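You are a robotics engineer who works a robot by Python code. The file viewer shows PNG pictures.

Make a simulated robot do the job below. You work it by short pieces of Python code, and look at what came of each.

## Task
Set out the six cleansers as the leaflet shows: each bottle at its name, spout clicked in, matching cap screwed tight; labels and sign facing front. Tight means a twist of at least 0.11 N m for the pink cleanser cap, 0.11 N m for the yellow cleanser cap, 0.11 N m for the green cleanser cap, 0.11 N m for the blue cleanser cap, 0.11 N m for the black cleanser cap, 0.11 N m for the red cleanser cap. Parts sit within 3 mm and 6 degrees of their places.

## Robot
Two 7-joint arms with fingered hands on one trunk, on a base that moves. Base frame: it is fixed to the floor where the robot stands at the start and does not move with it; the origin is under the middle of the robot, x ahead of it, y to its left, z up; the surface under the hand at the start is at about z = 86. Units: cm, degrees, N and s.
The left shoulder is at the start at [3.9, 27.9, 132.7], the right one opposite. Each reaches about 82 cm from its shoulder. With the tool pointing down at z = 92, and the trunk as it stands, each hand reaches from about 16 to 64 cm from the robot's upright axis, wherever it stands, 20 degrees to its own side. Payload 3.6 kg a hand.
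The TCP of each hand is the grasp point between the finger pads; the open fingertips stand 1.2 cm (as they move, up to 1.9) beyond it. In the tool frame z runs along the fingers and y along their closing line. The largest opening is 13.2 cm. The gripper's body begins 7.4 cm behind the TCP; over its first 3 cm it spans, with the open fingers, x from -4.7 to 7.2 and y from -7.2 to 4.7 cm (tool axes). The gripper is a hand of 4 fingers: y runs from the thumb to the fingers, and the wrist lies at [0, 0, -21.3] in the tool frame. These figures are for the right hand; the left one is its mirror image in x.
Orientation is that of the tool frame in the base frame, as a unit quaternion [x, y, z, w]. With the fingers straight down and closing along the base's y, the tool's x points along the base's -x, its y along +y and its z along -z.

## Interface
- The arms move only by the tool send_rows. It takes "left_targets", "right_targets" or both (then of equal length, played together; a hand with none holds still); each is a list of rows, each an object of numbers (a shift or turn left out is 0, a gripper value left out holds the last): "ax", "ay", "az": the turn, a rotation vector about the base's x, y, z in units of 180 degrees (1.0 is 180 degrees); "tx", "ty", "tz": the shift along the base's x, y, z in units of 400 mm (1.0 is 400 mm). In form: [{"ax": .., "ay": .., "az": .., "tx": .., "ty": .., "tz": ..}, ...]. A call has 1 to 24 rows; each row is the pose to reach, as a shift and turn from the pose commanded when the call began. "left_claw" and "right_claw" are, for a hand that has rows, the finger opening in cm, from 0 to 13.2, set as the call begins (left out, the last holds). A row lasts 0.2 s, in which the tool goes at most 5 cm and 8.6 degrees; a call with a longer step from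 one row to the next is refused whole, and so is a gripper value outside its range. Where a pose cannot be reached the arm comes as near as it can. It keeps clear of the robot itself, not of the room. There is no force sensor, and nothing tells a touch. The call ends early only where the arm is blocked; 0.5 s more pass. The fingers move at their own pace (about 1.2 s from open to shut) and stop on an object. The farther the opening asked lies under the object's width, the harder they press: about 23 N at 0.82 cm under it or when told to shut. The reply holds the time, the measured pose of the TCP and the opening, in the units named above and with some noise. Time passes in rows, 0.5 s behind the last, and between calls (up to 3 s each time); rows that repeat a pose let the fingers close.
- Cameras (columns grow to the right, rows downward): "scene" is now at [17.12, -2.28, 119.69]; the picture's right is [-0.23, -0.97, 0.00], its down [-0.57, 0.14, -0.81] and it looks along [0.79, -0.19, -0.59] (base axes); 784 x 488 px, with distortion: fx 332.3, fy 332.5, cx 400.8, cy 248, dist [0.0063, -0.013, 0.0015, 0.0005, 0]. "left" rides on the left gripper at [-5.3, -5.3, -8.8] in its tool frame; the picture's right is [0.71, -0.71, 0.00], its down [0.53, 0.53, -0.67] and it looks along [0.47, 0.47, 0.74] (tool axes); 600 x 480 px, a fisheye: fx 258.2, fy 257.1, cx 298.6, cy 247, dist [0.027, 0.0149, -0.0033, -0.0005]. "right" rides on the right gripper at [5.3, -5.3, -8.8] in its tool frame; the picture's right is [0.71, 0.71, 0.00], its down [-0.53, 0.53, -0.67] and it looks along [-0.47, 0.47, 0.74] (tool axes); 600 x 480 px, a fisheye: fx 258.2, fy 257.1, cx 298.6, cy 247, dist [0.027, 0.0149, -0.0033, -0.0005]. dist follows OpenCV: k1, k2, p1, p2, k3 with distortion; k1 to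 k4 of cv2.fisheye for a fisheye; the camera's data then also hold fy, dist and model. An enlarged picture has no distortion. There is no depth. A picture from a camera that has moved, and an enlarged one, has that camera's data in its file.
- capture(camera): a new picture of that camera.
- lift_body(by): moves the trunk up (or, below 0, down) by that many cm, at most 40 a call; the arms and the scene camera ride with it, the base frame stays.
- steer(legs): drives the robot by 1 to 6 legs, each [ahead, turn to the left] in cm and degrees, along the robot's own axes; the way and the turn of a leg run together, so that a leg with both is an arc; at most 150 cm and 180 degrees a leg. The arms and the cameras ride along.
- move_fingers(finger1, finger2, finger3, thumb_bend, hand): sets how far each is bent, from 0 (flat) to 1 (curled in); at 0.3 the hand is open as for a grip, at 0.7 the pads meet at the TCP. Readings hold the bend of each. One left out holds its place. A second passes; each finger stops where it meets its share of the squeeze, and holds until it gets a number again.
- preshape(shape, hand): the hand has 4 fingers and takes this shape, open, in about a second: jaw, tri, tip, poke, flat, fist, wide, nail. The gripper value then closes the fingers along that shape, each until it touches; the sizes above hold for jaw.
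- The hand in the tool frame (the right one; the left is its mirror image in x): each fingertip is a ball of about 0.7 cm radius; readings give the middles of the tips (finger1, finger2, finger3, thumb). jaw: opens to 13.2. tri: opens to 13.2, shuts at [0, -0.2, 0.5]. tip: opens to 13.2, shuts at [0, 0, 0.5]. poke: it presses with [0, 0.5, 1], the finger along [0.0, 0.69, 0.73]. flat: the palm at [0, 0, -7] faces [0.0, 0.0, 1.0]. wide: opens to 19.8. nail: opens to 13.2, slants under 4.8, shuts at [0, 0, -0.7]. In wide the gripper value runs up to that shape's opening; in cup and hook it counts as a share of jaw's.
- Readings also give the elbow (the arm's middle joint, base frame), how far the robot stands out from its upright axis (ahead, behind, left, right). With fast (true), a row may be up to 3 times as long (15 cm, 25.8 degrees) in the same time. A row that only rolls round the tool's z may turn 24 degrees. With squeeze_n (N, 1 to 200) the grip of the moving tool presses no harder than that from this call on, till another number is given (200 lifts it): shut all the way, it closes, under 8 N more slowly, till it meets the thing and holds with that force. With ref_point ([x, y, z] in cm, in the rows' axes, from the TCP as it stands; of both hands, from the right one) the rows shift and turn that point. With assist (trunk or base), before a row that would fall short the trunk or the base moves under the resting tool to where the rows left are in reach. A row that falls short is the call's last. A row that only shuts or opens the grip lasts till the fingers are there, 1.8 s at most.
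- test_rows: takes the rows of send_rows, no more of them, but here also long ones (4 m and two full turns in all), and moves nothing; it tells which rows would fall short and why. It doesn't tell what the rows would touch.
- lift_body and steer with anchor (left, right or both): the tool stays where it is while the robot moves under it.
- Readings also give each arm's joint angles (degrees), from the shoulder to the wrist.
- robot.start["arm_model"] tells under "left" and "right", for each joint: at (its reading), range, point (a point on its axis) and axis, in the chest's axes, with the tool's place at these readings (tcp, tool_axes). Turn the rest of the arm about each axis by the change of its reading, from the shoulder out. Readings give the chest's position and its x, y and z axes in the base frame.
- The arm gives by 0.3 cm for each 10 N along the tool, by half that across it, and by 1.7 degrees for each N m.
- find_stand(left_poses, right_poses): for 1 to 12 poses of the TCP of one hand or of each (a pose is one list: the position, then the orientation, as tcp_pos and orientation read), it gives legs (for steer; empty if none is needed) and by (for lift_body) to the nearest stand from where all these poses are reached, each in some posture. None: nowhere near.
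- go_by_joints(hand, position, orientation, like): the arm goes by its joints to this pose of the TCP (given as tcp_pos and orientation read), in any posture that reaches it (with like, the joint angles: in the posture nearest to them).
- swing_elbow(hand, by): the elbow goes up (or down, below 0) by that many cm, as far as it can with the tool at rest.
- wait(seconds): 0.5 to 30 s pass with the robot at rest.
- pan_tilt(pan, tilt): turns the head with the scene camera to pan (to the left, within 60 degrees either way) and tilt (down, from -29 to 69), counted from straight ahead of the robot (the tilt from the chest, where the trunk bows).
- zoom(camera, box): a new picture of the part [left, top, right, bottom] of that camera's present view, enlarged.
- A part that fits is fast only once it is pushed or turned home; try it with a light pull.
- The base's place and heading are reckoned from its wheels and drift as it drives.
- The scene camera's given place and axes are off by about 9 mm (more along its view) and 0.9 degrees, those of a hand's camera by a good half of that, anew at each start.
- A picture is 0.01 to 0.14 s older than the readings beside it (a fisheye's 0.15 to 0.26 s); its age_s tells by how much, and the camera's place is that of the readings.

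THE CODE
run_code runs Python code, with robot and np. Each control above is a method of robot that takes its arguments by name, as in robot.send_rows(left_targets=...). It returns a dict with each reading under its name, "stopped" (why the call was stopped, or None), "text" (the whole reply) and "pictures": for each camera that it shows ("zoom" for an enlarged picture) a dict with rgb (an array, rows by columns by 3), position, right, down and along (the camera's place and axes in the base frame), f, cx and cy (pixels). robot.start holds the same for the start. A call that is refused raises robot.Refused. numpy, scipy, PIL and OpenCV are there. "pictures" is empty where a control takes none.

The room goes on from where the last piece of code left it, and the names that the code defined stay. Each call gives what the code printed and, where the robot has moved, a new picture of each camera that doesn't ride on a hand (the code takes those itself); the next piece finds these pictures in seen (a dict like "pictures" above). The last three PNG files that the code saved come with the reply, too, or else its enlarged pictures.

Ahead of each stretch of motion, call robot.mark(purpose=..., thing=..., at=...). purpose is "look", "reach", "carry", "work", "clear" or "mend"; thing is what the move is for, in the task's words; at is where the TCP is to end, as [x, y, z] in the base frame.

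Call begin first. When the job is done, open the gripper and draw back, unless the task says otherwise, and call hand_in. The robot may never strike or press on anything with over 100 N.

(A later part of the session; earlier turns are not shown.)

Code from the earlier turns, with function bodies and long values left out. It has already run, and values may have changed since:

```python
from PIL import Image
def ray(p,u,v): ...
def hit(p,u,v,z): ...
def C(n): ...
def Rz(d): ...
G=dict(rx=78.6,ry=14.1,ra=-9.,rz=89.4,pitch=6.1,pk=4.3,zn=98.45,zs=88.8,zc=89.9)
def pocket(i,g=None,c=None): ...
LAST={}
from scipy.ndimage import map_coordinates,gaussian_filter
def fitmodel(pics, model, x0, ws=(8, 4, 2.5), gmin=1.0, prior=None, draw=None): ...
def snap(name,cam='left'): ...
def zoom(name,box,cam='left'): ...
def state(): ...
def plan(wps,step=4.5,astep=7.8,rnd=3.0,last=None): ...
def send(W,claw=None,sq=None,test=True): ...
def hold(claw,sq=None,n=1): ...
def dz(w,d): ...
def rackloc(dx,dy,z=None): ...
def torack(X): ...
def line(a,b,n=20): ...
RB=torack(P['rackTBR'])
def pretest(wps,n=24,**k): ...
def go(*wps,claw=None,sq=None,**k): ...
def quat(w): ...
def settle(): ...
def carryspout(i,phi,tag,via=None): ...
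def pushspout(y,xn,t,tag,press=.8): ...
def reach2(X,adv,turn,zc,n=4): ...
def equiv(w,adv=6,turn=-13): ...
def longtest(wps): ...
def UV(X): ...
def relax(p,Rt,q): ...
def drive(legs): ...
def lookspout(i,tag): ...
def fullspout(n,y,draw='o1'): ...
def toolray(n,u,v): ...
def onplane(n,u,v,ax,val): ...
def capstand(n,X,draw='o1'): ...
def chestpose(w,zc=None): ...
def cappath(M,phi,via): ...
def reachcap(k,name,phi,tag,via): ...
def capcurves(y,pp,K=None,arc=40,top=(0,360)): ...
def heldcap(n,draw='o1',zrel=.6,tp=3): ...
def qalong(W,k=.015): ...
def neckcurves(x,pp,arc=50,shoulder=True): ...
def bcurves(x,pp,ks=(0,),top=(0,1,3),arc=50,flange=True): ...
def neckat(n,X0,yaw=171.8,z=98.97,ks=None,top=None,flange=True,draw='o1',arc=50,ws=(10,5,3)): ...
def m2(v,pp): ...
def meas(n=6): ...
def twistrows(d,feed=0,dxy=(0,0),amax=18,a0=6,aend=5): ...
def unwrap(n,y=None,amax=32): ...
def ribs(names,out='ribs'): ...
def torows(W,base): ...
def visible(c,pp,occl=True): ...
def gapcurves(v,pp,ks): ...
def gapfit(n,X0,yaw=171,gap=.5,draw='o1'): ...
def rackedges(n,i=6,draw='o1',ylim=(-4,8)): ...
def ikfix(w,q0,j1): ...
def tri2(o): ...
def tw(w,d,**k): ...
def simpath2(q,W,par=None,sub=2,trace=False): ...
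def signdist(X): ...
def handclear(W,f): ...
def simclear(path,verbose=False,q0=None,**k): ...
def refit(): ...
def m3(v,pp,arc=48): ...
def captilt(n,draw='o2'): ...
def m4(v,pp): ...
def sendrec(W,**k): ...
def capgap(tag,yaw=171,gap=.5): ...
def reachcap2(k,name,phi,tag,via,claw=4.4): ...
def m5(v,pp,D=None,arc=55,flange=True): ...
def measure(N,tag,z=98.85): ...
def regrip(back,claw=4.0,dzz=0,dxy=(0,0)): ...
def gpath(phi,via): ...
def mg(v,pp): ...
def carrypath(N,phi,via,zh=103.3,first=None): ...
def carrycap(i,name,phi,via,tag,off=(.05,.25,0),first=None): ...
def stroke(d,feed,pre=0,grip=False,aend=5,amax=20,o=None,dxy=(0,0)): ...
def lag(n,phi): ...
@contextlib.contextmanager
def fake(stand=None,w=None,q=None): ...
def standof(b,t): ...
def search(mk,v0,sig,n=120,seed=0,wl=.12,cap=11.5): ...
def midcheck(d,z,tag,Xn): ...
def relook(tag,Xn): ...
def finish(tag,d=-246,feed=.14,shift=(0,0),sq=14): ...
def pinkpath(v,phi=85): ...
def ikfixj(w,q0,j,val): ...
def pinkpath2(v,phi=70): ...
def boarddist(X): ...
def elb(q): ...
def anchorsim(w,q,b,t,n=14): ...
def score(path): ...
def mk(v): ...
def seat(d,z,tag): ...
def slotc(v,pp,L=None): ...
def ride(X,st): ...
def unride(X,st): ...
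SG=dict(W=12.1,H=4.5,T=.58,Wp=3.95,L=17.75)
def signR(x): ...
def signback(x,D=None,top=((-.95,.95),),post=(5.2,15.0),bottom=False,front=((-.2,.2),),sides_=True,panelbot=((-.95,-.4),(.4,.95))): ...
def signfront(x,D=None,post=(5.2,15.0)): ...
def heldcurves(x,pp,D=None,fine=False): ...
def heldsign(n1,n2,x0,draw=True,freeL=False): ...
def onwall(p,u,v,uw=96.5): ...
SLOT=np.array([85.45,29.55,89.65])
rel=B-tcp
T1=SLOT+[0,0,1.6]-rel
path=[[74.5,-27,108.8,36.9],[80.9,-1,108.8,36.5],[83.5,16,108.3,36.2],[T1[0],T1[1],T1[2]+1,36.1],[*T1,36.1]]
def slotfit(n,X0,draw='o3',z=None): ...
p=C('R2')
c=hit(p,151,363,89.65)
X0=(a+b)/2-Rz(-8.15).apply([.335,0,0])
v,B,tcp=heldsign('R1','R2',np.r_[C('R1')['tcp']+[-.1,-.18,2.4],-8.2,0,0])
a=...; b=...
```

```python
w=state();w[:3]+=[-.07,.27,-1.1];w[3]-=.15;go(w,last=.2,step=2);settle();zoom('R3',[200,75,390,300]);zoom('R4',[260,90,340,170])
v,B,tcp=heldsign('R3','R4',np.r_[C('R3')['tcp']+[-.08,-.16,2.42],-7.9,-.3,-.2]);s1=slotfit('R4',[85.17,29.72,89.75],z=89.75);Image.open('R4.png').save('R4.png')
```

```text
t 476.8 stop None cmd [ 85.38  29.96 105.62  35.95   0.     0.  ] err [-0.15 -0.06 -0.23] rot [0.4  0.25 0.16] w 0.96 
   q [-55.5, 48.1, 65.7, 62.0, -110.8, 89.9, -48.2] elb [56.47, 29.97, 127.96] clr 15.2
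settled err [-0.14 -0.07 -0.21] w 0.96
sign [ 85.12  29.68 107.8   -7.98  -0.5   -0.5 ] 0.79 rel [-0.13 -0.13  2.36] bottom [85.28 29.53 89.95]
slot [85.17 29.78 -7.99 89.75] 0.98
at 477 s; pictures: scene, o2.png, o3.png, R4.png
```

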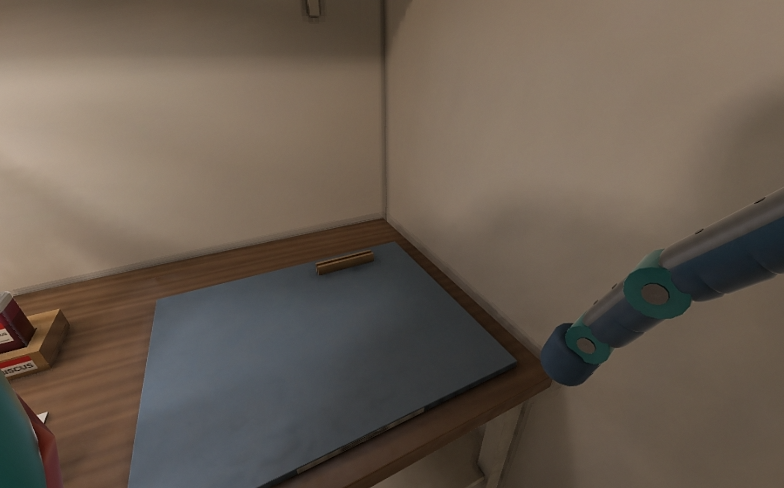

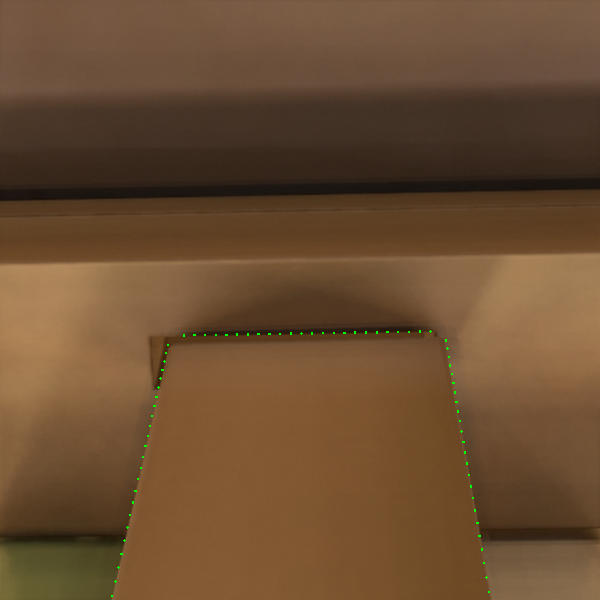

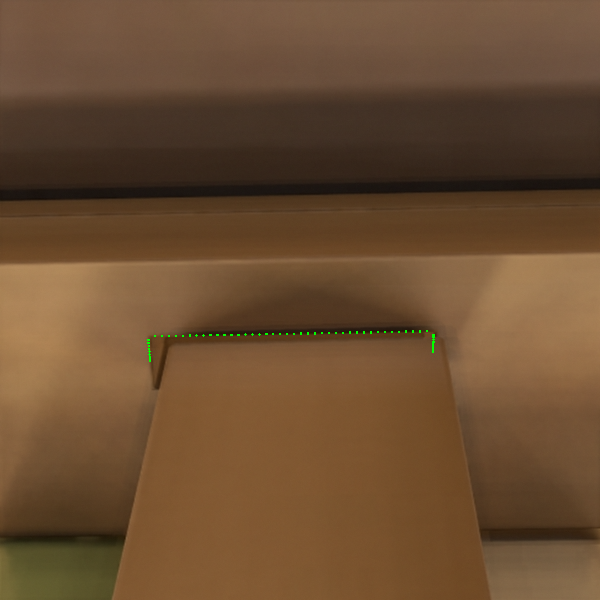

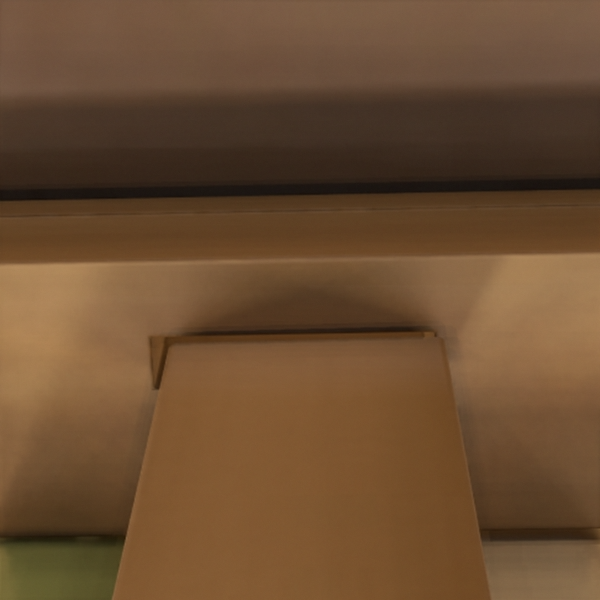

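```python
w=state();w[:3]+=[-.06,.21,0];send([w]);settle();zoom('R5',[270,110,330,160])
```

```text
t 478.0 stop None cmd [ 85.32  30.17 105.62  35.95   0.     0.  ] err [-0.07  0.06 -0.11] rot [0.44 0.14 0.16] w 0.96 
   q [-55.7, 48.1, 65.8, 61.8, -110.7, 89.8, -48.5] elb [56.43, 30.15, 128.42] clr 15.6
settled err [-0.07  0.06 -0.11] w 0.96
at 478 s; pictures: scene, R5.png
```

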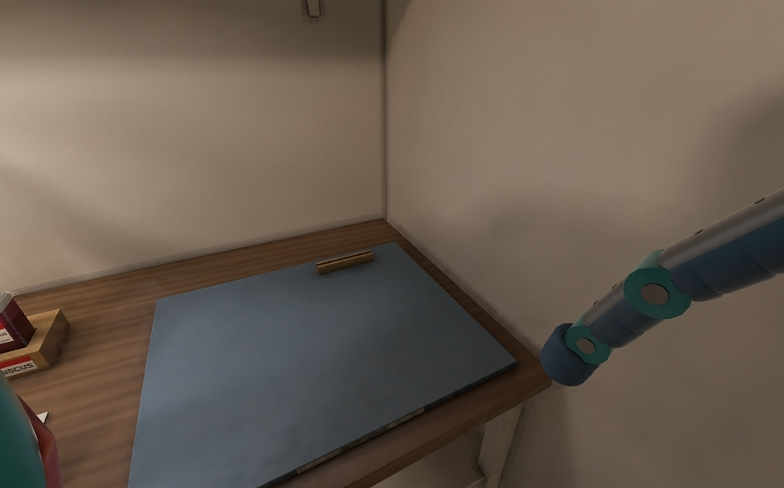

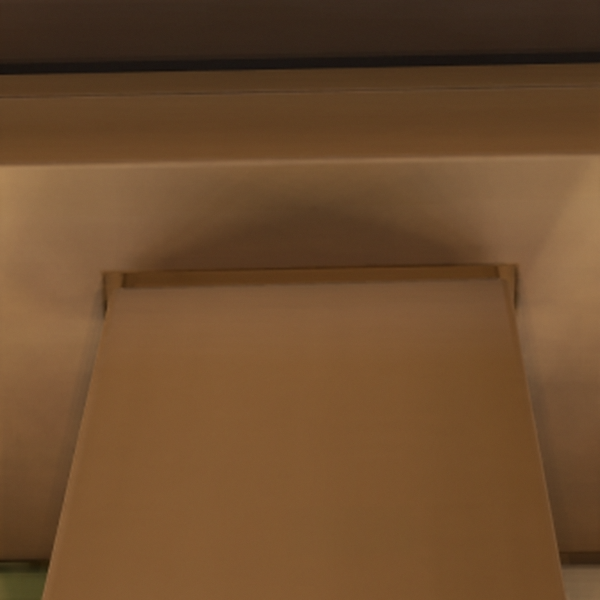

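```python
go(dz(state(),-1.6),last=.2,step=1.0);settle();zoom('R6',[200,75,390,300]);zoom('R7',[260,100,340,180])
```

```text
t 479.8 stop None cmd [ 85.32  30.17 104.02  35.95   0.     0.  ] err [-0.06 -0.09 -0.2 ] rot [0.4  0.25 0.16] w 0.95 
   q [-54.3, 47.8, 64.1, 60.0, -111.3, 88.0, -49.4] elb [56.31, 29.57, 127.37] clr 14.3
settled err [-0.06 -0.1  -0.19] w 0.99
at 480 s; pictures: scene, R6.png, R7.png
```

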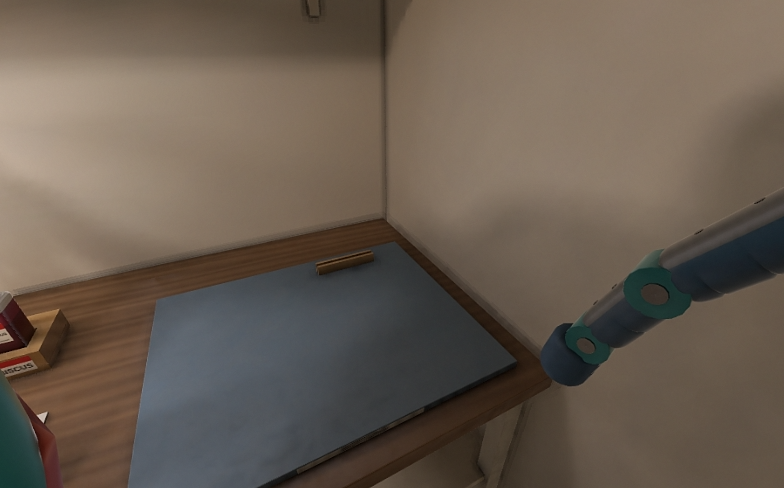

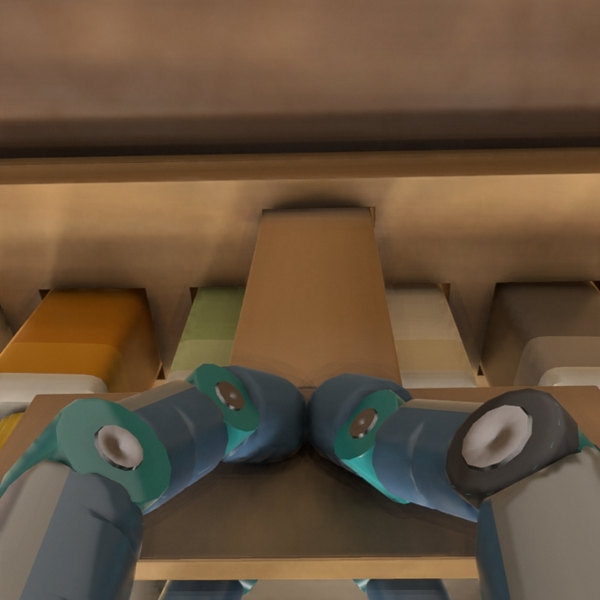

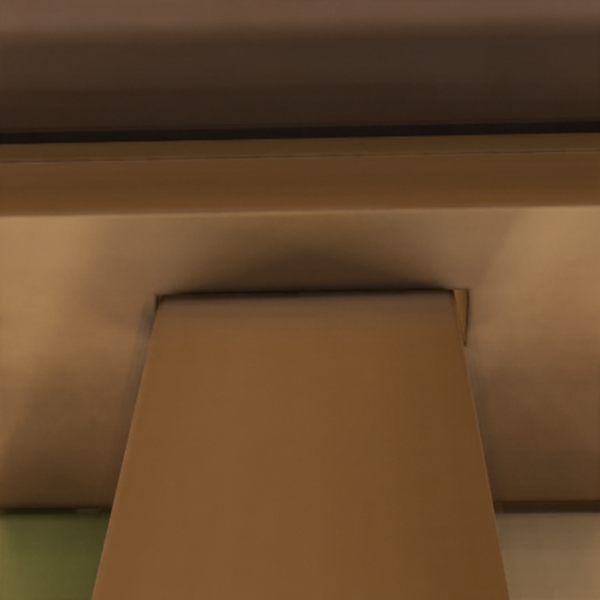

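```python
w=dz(state(),-1.35);w[1]-=.03;go(w,last=.15,step=1.0);settle();zoom('R8',[200,75,390,300])
def topfit(n,x0):
    p=C(n)
    def m(x,pp):
        cs=signback(x,SG,top=((-.4,.4),),front=((-.4,.4),),panelbot=((-.97,-.84),(.42,.6),(-.62,-.42),(.88,.97)),sides_=False,post=(7,14.5))
        R=signR(x);t,w,h=SG['T']/2,SG['W']/2,SG['H'];return cs+[line(np.array([t,sg*w,-h+.2]),np.array([t,sg*w,-h+1.3]),10)@R.T+x[:3] for sg in (1,-1)]
    v,i=fitmodel([p],m,np.r_[p['tcp']+x0[:3],x0[3:]],ws=(8,4,2),gmin=.25,draw='o1',prior=[9,9,9,9,9,.5]);print(n,'sign',v,i,'rel',v[:3]-p['tcp']);return v
for n in ('R3','R6','R8'): topfit(n,np.array([-.08,-.16,2.42,-7.9,-.3,-.2]))
Image.open('R8.png').save('R8.png')
```

```text
t 481.8 stop None cmd [ 85.32  30.14 102.67  35.95   0.     0.  ] err [-0.16  0.1  -0.16] rot [0.4  0.25 0.16] w 0.99 
   q [-53.0, 47.5, 62.7, 58.6, -111.8, 86.5, -50.1] elb [56.56, 29.3, 126.87] clr 13.6
settled err [-0.16  0.09 -0.16] w 0.99
R3 sign [ 85.11  29.67 107.79  -8.1   -0.42  -0.67] 0.74 rel [-0.14 -0.15  2.36]
R6 sign [ 85.2   29.83 106.38  -7.8    0.1    0.85] 0.77 rel [-0.   -0.2   2.48]
R8 sign [ 85.23  29.94 105.04  -7.76  -0.09   0.85] 0.76 rel [ 0.   -0.21  2.48]
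at 482 s; pictures: scene, o1.png, R8.png
```

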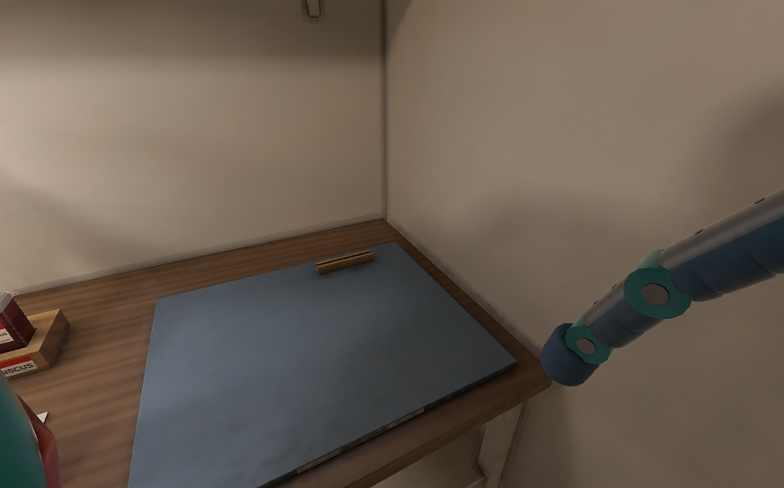

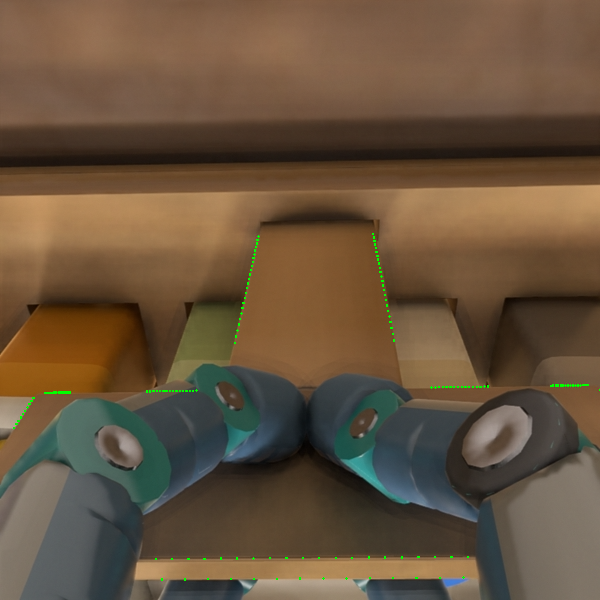

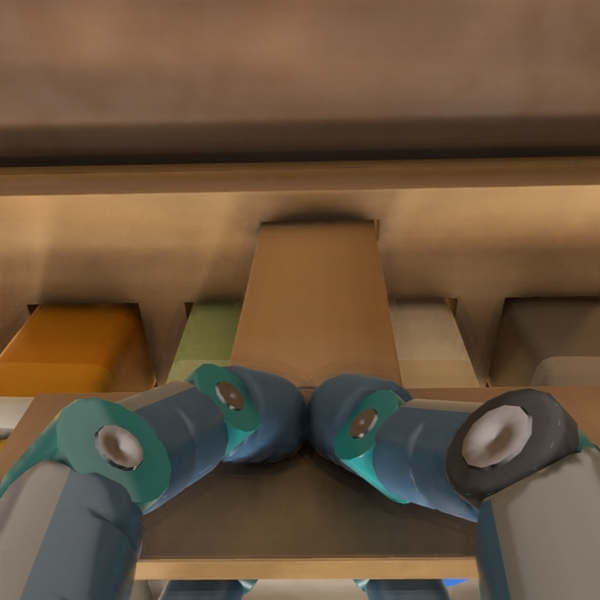

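```python
go(dz(state(),-.5),last=.15,step=1.0);settle();zoom('R9',[200,75,390,300]);topfit('R9',np.array([0,-.2,2.48,-7.8,0,.5]))
def camdist(n):
    p=C(n);c0=pocket(4)
    cs=[line(rackloc(RB[0],7),rackloc(RB[0],24),40)]+[line(rackloc(2.17,(6-j)*G['pitch']+sg*2.17-.0),rackloc(1.7,(6-j)*G['pitch']+sg*2.17),5) for j,sg in ((2,1),(2,-1),(3,1),(4,-1),(5,1),(5,-1))]
    x,i=fitmodel([p],lambda x,pp:[c+x for c in cs],[-.15,.1,0],ws=(6,3),gmin=.25);return x,i
for n in ('R6','R8','R9'): print(n,C(n)['tcp'],camdist(n))
Image.open('R9.png').save('R9.png')
```

```text
t 483.4 stop None cmd [ 85.32  30.14 102.17  35.95   0.     0.  ] err [-0.02  0.    0.23] rot [ 0.36 -0.    0.05] w 1.0 
   q [-52.9, 47.7, 62.5, 58.4, -111.9, 86.2, -50.1] elb [56.62, 29.09, 126.97] clr 13.6
settled err [-0.01  0.01  0.23] w 1.0
R9 sign [ 85.33  29.87 104.99  -7.61   0.18   1.04] 0.72 rel [ 0.02 -0.22  2.54]
R6 [ 85.2   30.03 103.9 ] (array([-0.43, -0.05,  0.08]), 0.92)
R8 [ 85.22  30.15 102.56] (array([-0.06, -0.04,  0.21]), 0.49)
R9 [ 85.3   30.09 102.45] (array([-0.37,  0.09,  0.08]), 0.88)
at 484 s; pictures: scene, o1.png, R9.png
```

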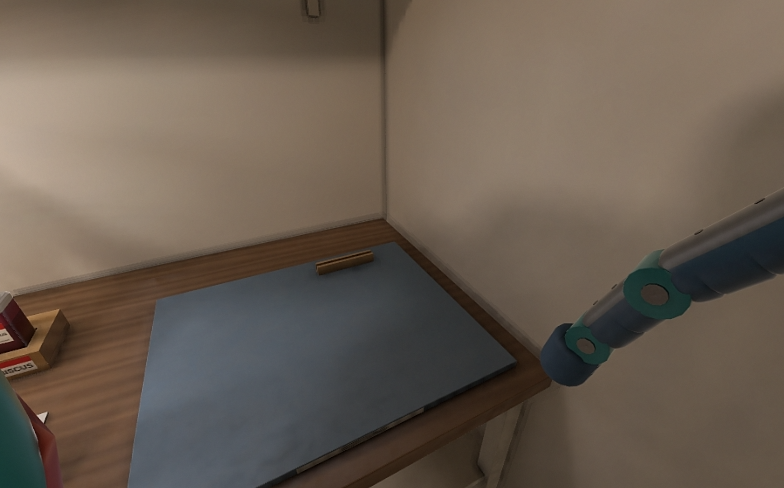

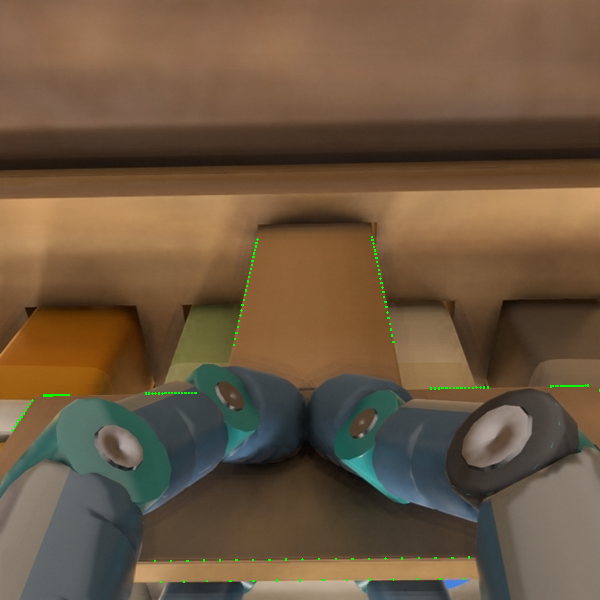

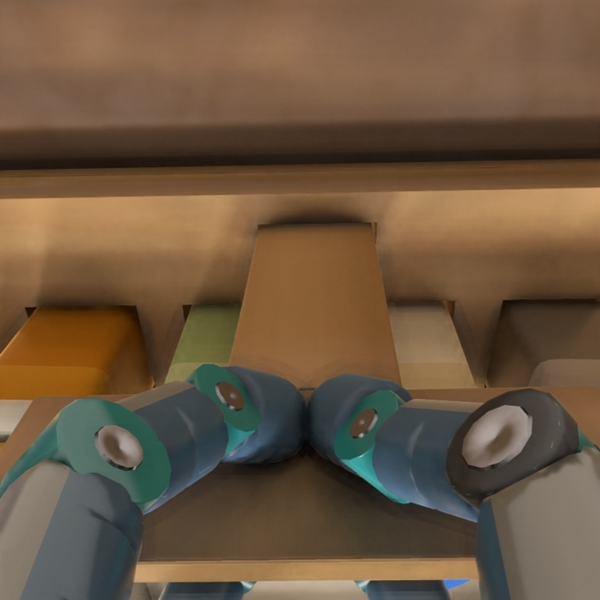

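```python
robot.mark(purpose='clear',thing='sign',at=[83.5,27,113])
hold(3.6);settle();zoom('R10',[180,70,410,320]);p=C('R10')
def m(x,pp):
    return signback(x,SG,top=((-.4,.4),),front=((-.4,.4),),panelbot=((-.15,.15),),sides_=False,post=(8,14.8))
v,i=fitmodel([p],m,[85.3,29.87,105.0,-7.8,0,0],ws=(12,6,3,2),gmin=.25,draw='o1',prior=[9,9,.05,9,9,9]);print(v,i,v[:3]+signR(v)@[0,0,-15.3])
Image.open('R10.png').save('R10.png')
```

```text
t 485.4 stop None cmd [ 85.32  30.14 102.17  35.95   0.     0.  ] err [-0.09  0.04 -0.1 ] rot [0.44 0.14 0.05] w 3.67 
   q [-52.6, 47.5, 62.3, 58.1, -112.0, 86.0, -50.2] elb [56.53, 29.31, 126.4] clr 13.1
settled err [-0.08  0.04 -0.1 ] w 3.62
[ 85.23  29.86 104.98  -7.35  -0.58  -1.47] 0.72 [85.62 29.7  89.69]
at 486 s; pictures: scene, o1.png, R10.png
```

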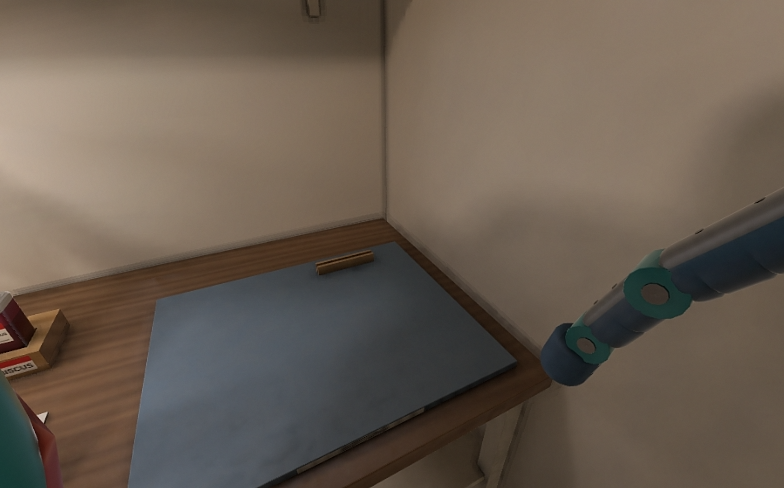

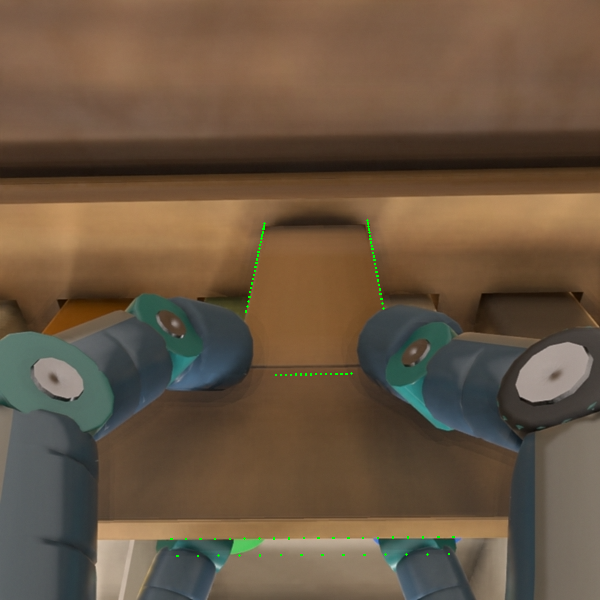

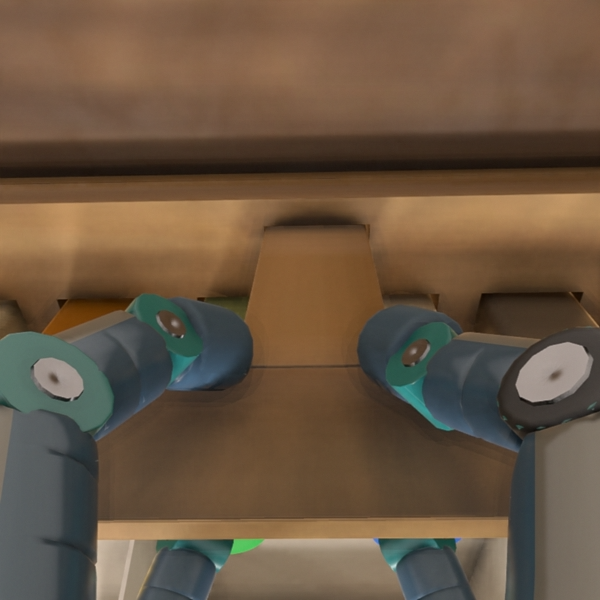

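```python
def leanfit(n,x0,draw='o1',**kw):
    p=C(n);out=[]
    def full(v):
        top=np.array([v[0],v[1],v[2]]);foot=np.array([v[3],v[4],v[2]-15.3]);u=(top-foot)/15.3;return np.r_[top,v[5],-np.degrees(u[1]),np.degrees(u[0])]
    def m(v,pp):
        x=full(v);cs=signback(x,SG,**{**dict(top=((-.4,.4),),front=((-.4,.4),),panelbot=((-.15,.15),),sides_=False,post=(8,14.8)),**kw})
        return cs+[line(np.array([.26,-1.8,-15.3]),np.array([.26,1.8,-15.3]),20)@signR(x).T+x[:3]]
    v,i=fitmodel([p],m,x0,ws=(6,3,2),gmin=.25,draw=draw,prior=[9,9,.02,9,9,9]);print(n,v,i,'lean',full(v)[4:],'tcp',p['tcp']);return v
p=C('R10');t_=hit(p,300,528,105.0);print(t_)
v=leanfit('R10',[t_[0],29.8,105.0,85.3,29.8,-7.6])
zoom('R11',[260,100,340,180]);Image.open('o1.png').save('o1.png')
```

```text
[ 85.81  29.96 105.  ]
R10 [ 85.76  29.72 105.    85.33  29.78  -7.84] 0.96 lean [0.22 1.64] tcp [ 85.31  30.07 102.07]
at 486 s; pictures: R11.png, o1.png
```

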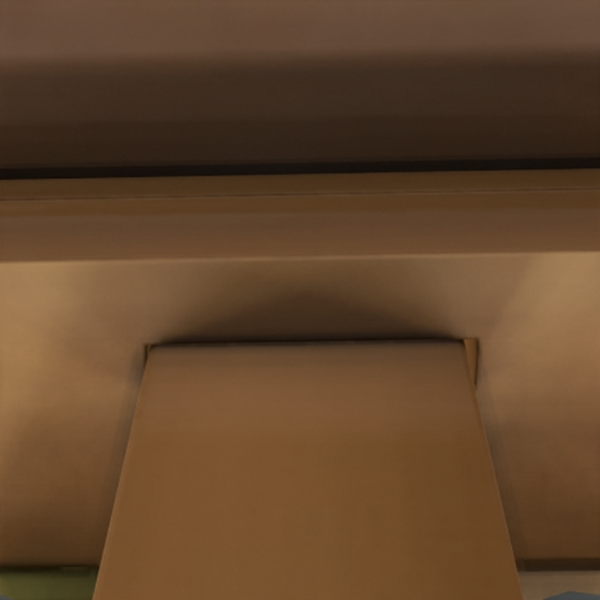

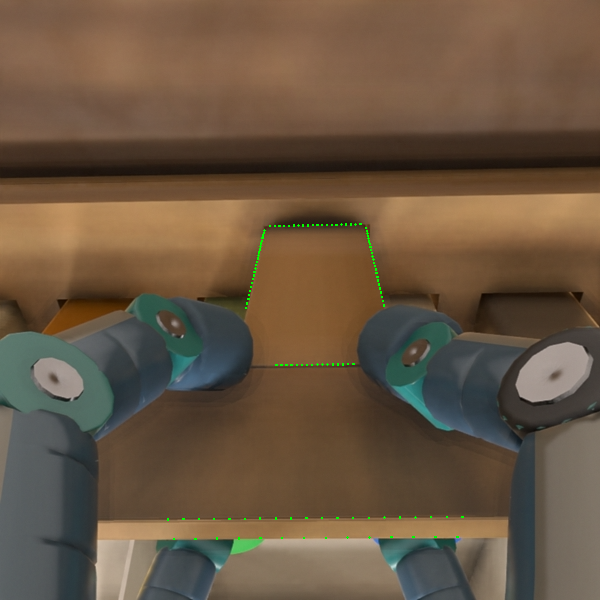

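```python
r=robot.wait(seconds=1);LAST['r']=r;zoom('R12',[180,70,410,320]);p=C('R12');t_=hit(p,300,528,105.0)
v=leanfit('R12',[t_[0],29.8,105.0,85.3,29.8,-7.6])
for n in ('R8','R9'):
    p=C(n);t_=hit(p,300,569,105.0);leanfit(n,[t_[0],29.9,105.0,85.25,29.8,-7.7],draw='o2',panelbot=((.42,.6),(-.62,-.42)),post=(7,14.8))
Image.open('R12.png').save('R12.png')
```

```text
R12 [ 85.77  29.72 105.    85.32  29.77  -7.81] 0.96 lean [0.19 1.65] tcp [ 85.31  30.07 102.08]
R8 [ 85.24  29.99 105.05  85.12  29.85  -8.29] 0.84 lean [-0.5   0.48] tcp [ 85.22  30.15 102.56]
R9 [ 85.27  29.91 104.95  85.26  29.87  -8.5 ] 0.79 lean [-0.14  0.03] tcp [ 85.3   30.09 102.45]
at 487 s; pictures: scene, o1.png, o2.png, R12.png
```

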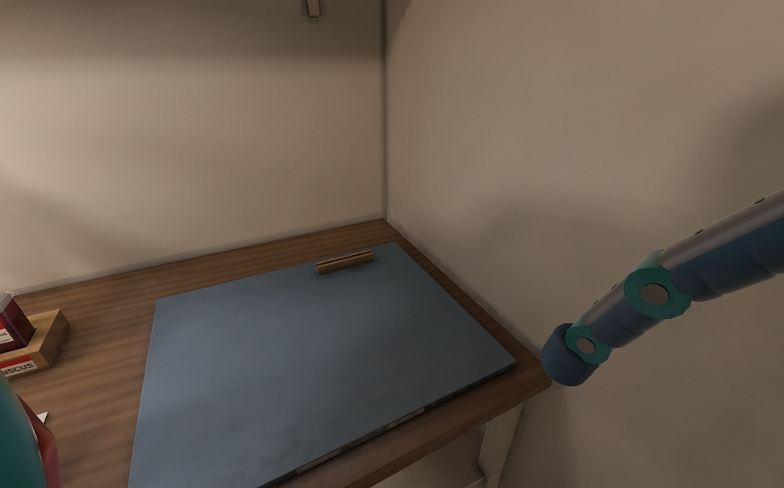

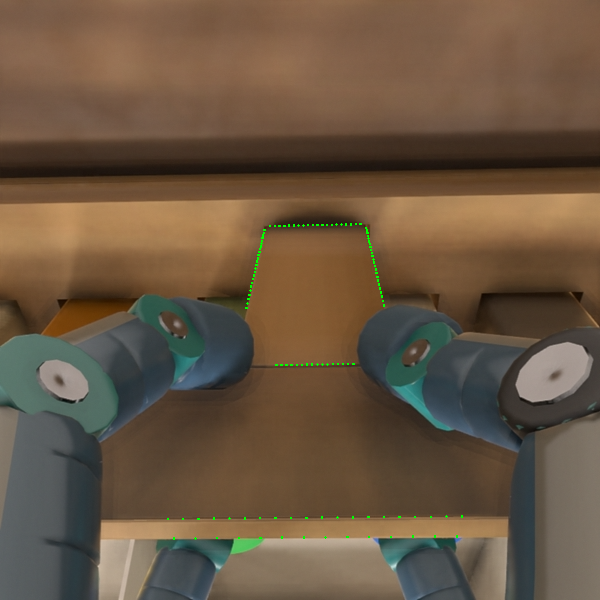

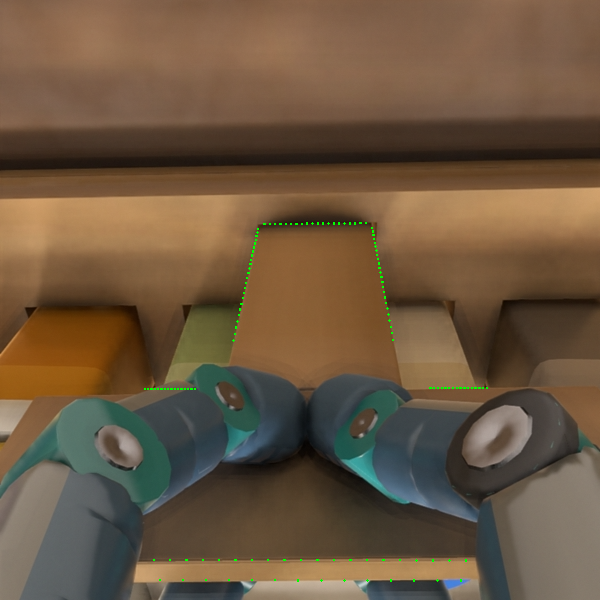

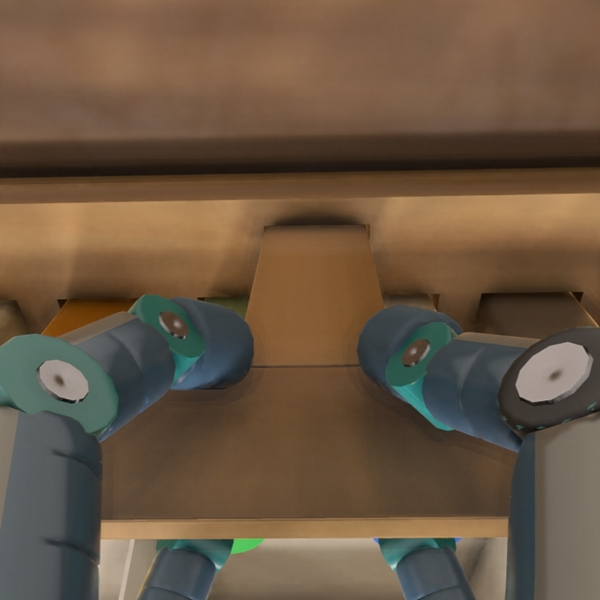

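```python
robot.mark(purpose='mend',thing='sign',at=[85.3,30.1,102.1])
r=hold(1.75);print(r['left_fingertips']);settle();zoom('R13',[180,70,410,320]);p=C('R13')
def leanbest(n,**kw):
    p=C(n);g=gaussian_filter(np.asarray(p['rgb']).astype(float)[:,280:320].mean((1,2)),1);k=np.arange(490,590);band=[g[j:j+17].mean()-.5*(g[j-6:j-1].mean()) for j in k];j=k[int(np.argmax(band))]
    t_=hit(p,300,j+9,105.0);print('top edge row',j);return leanfit(n,[t_[0]-.02,29.8,105.0,85.28,29.8,-7.8],**kw)
v=leanbest('R13',panelbot=((.42,.6),(-.62,-.42)),post=(7.5,14.8));Image.open('R13.png').save('R13.png')
```

```text
t 488.0 stop None cmd [ 85.32  30.14 102.17  35.95   0.     0.  ] err [-0.07  0.04 -0.11] rot [0.47 0.03 0.05] w 1.91 
   q [-52.6, 47.5, 62.3, 58.1, -112.0, 86.0, -50.2] elb [56.53, 29.31, 126.4] clr 13.1
[[-1.12, 0.01, 0.32], [0.02, 1.02, 0.26], [1.02, -0.04, 0.16], [0.02, -1.22, 0.33]]
settled err [-0.08  0.04 -0.11] w 1.96
top edge row 536
R13 [ 85.37  29.6  105.04  85.16  29.7   -8.16] 0.84 lean [0.37 0.76] tcp [ 85.31  30.07 102.06]
at 488 s; pictures: scene, o1.png, R13.png
```

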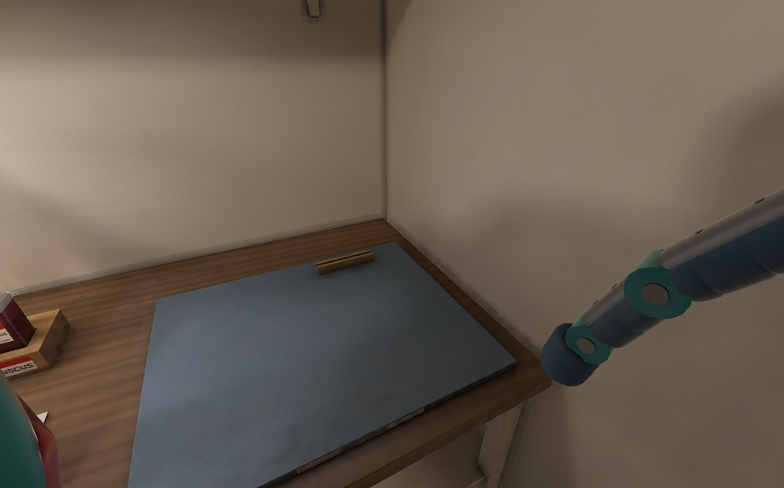

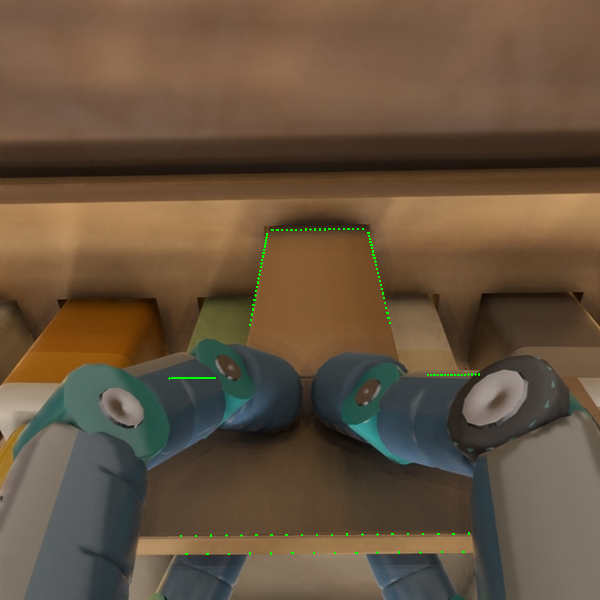

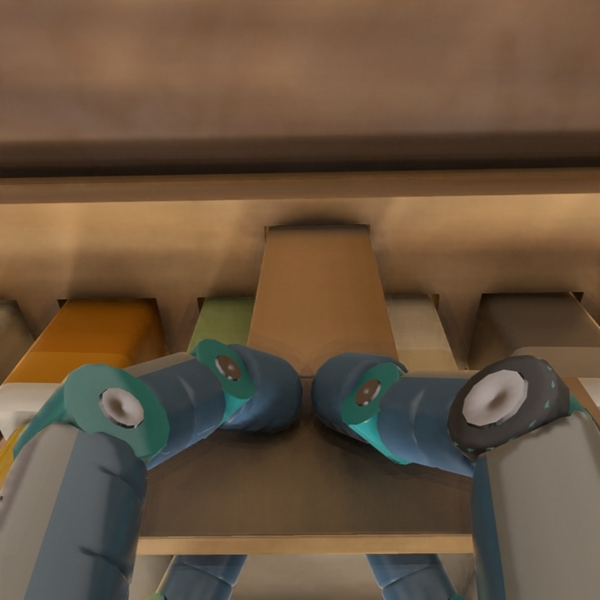

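```python
def rowedge(p,u0,u1,v0,v1,sign):
    g=gaussian_filter(np.asarray(p['rgb']).astype(float)[:,u0:u1].mean((1,2)),1);d=np.gradient(g)*sign;j=v0+int(np.argmax(d[v0:v1]));a,b,c=d[j-1:j+2];return j+.5*(a-c)/(a-2*b+c)
NRM=Rz(-8).apply([1,0,0])
def delta(n):
    p=C(n);e=np.mean([hit(p,u+30,rowedge(p,u,u+60,185,215,1),89.7)@NRM for u in (120,420)])
    vf=rowedge(p,285,315,525,580,-1);vb=rowedge(p,285,315,int(vf)-25,int(vf)-10,1)
    t=.5*(hit(p,300,vb,105.0)+hit(p,300,vf,105.0))@NRM
    return e,t,vb,vf
p=C('R12');sb=hit(p,317,225,89.7)@NRM;e0=delta('R12')[0];OFF=e0-sb;print('rack edge to slot back',OFF)
def show(n):
    e,t,vb,vf=delta(n);print(n,'top beyond flush-vertical',round(t-(e-OFF-.26),3),round(vb,1),round(vf,1))
show('R12');show('R13')
hold(0,12);settle();zoom('R14',[180,70,410,320]);show('R14')
```

```text
rack edge to slot back 1.0171534073762132
R12 top beyond flush-vertical 0.267 520.7 546.9
R13 top beyond flush-vertical -0.077 534.9 558.3
t 488.9 stop None cmd [ 85.32  30.14 102.17  35.95   0.     0.  ] err [-0.07  0.04 -0.11] rot [0.47 0.03 0.05] w 1.91 
   q [-52.6, 47.5, 62.3, 58.1, -112.0, 86.0, -50.2] elb [56.53, 29.31, 126.4] clr 13.1
settled err [-0.08  0.05 -0.12] w 1.92
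R14 top beyond flush-vertical -0.097 536.5 558.5
at 489 s; pictures: scene, R14.png
```

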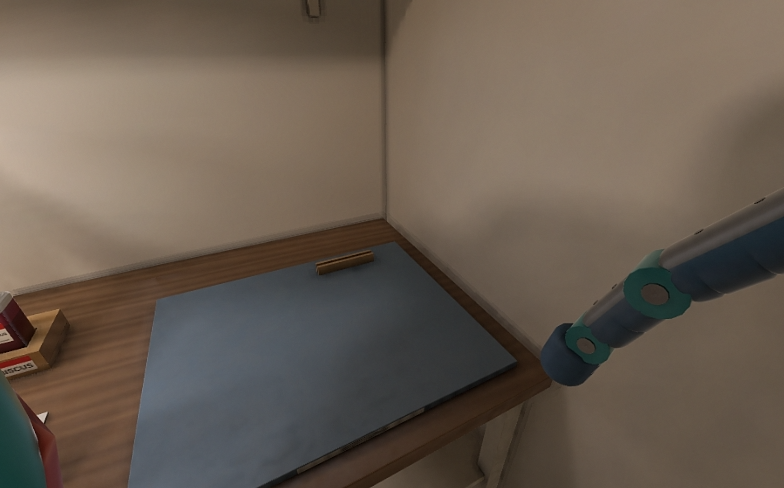

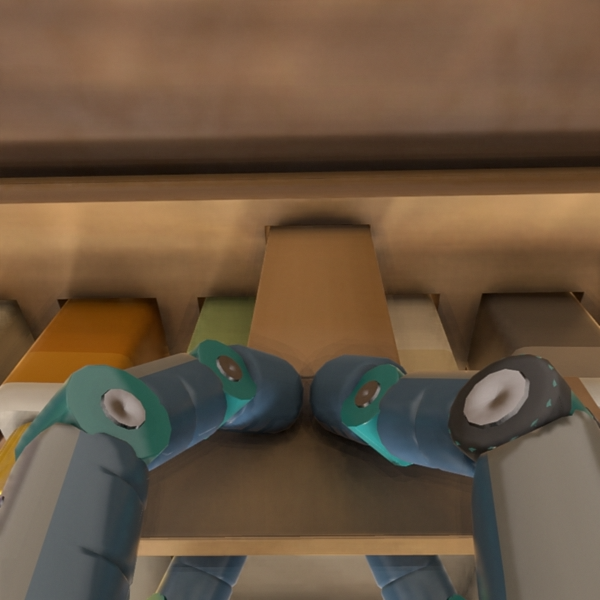

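```python
def delta(n):
    p=C(n);e=np.mean([hit(p,u+30,rowedge(p,u,u+60,185,215,1),89.7)@NRM for u in (120,420)])
    vb=rowedge(p,270,330,505,548,1);t=hit(p,300,vb,105.0)@NRM-.26
    return e,t,vb
def show(n):
    e,t,vb=delta(n);print(n,'top beyond flush-vertical',round(t-(e-OFF-.26),3),round(vb,1),'rack edge',round(e,2))
for n in ('R10','R12','R13','R14'): show(n)
```

```text
R10 top beyond flush-vertical -0.093 538.1 rack edge 81.63
R12 top beyond flush-vertical -0.097 537.8 rack edge 81.63
R13 top beyond flush-vertical 0.009 535.0 rack edge 81.63
R14 top beyond flush-vertical -0.031 536.5 rack edge 81.65
at 489 s; pictures: none, as the robot has not moved
```

```python
w=state();n6=np.r_[NRM,0,0,0]
send([dz(w,.4),dz(w,.45)+n6*.17,dz(w,.2)+n6*.17,dz(w,-.08)+n6*.17]);settle();zoom('R15',[180,70,410,320]);show('R15');zoom('R16',[260,100,340,180])
```

```text
t 490.6 stop None cmd [ 85.49  30.11 102.09  35.95   0.     0.  ] err [ 0.   -0.15  0.  ] rot [0.44 0.14 0.05] w 1.87 
   q [-52.4, 47.9, 62.0, 57.5, -111.9, 85.8, -50.4] elb [56.67, 29.08, 126.74] clr 13.4
settled err [-0.01 -0.14 -0.02] w 1.9
R15 top beyond flush-vertical 0.255 534.3 rack edge 81.67
at 491 s; pictures: scene, R15.png, R16.png
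```

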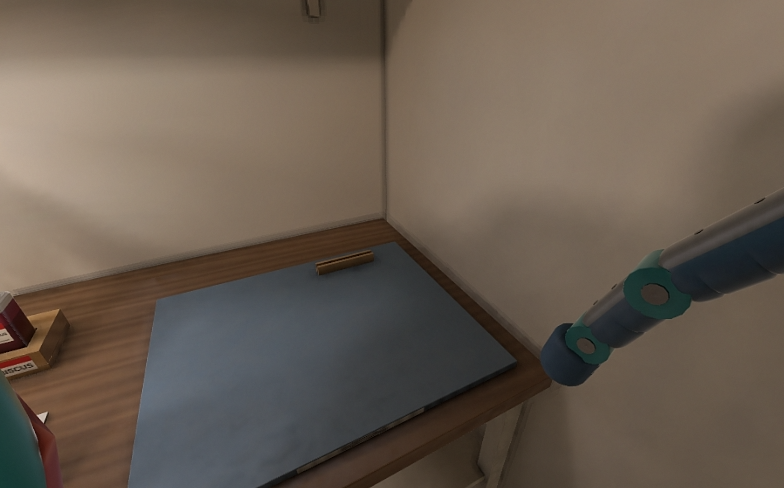

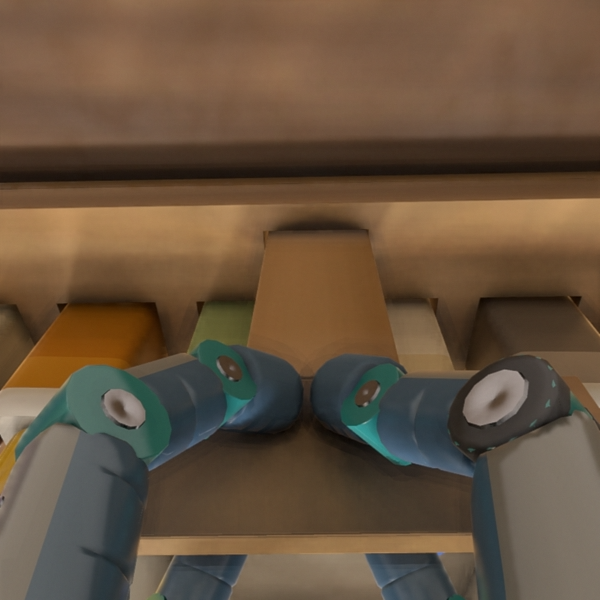

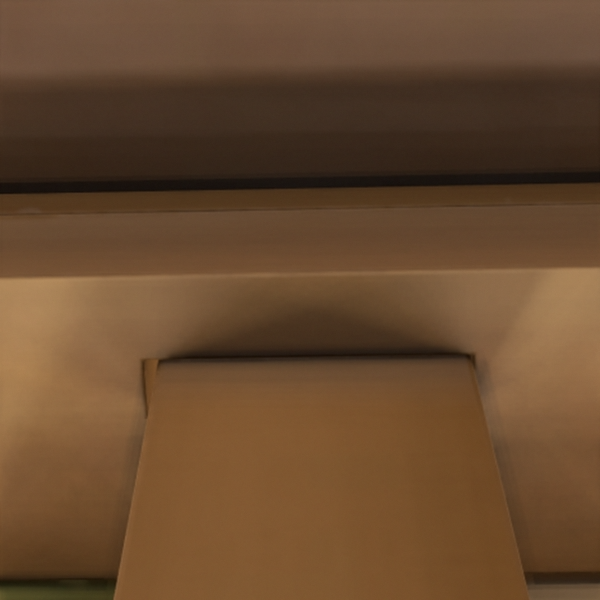

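```python
w=state();a=w-n6*.42;b=w-n6*.2
send([a,a,dz(a,.45),dz(b,.5),dz(b,.25),b]);settle();zoom('R17',[180,70,410,320]);show('R17');zoom('R18',[260,100,340,180])
```

```text
t 493.0 stop None cmd [ 85.29  30.14 102.09  35.95   0.     0.  ] err [-0.15 -0.08  0.  ] rot [0.44 0.14 0.05] w 1.92 
   q [-53.0, 47.3, 61.9, 58.7, -111.5, 85.7, -49.9] elb [56.6, 29.51, 126.77] clr 13.4
settled err [-0.14 -0.09  0.01] w 1.91
R17 top beyond flush-vertical -0.183 537.2 rack edge 81.59
at 493 s; pictures: scene, R17.png, R18.png
```

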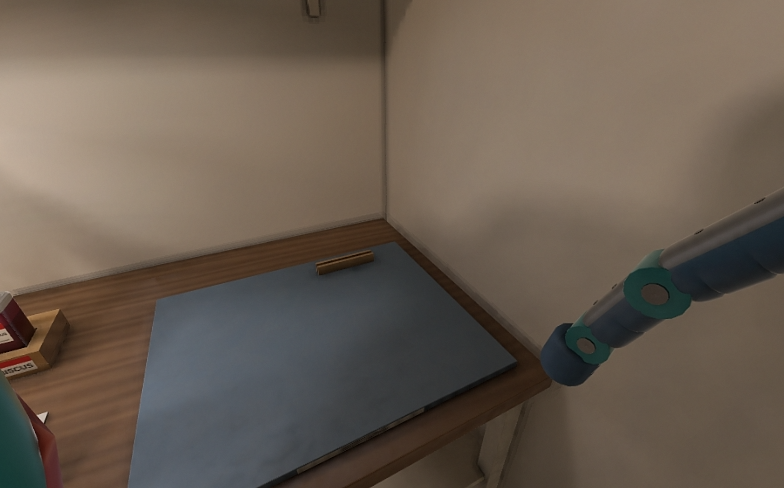

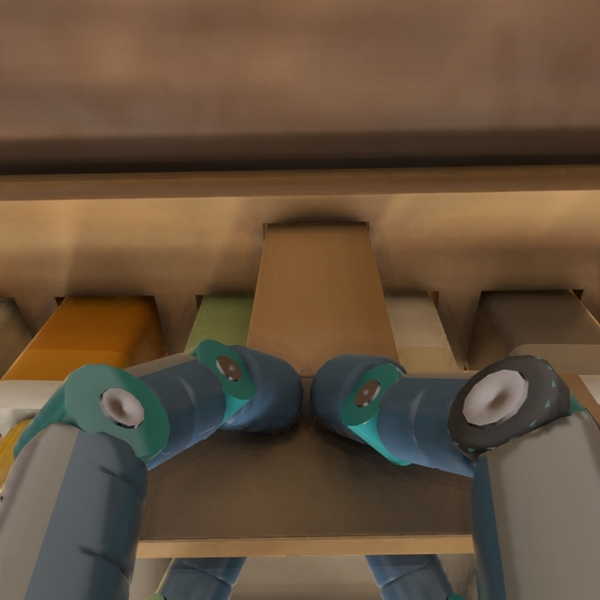

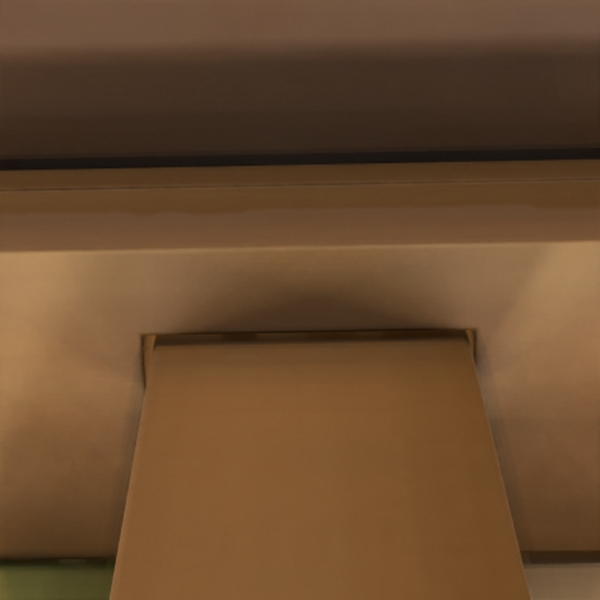

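```python
w=state();b=w+n6*.19
send([dz(w,.45),dz(b,.5),dz(b,.28),b]);settle();zoom('R19',[180,70,410,320]);show('R19');zoom('R20',[260,100,340,180])
```

```text
t 494.9 stop None cmd [ 85.48  30.12 102.09  35.95   0.     0.  ] err [-0.16  0.   -0.12] rot [0.44 0.14 0.05] w 1.87 
   q [-52.7, 47.9, 61.6, 57.5, -111.4, 85.5, -50.3] elb [56.33, 29.28, 126.77] clr 13.3
settled err [-0.16  0.   -0.13] w 1.93
R19 top beyond flush-vertical 0.155 536.4 rack edge 81.61
at 495 s; pictures: scene, R19.png, R20.png
```

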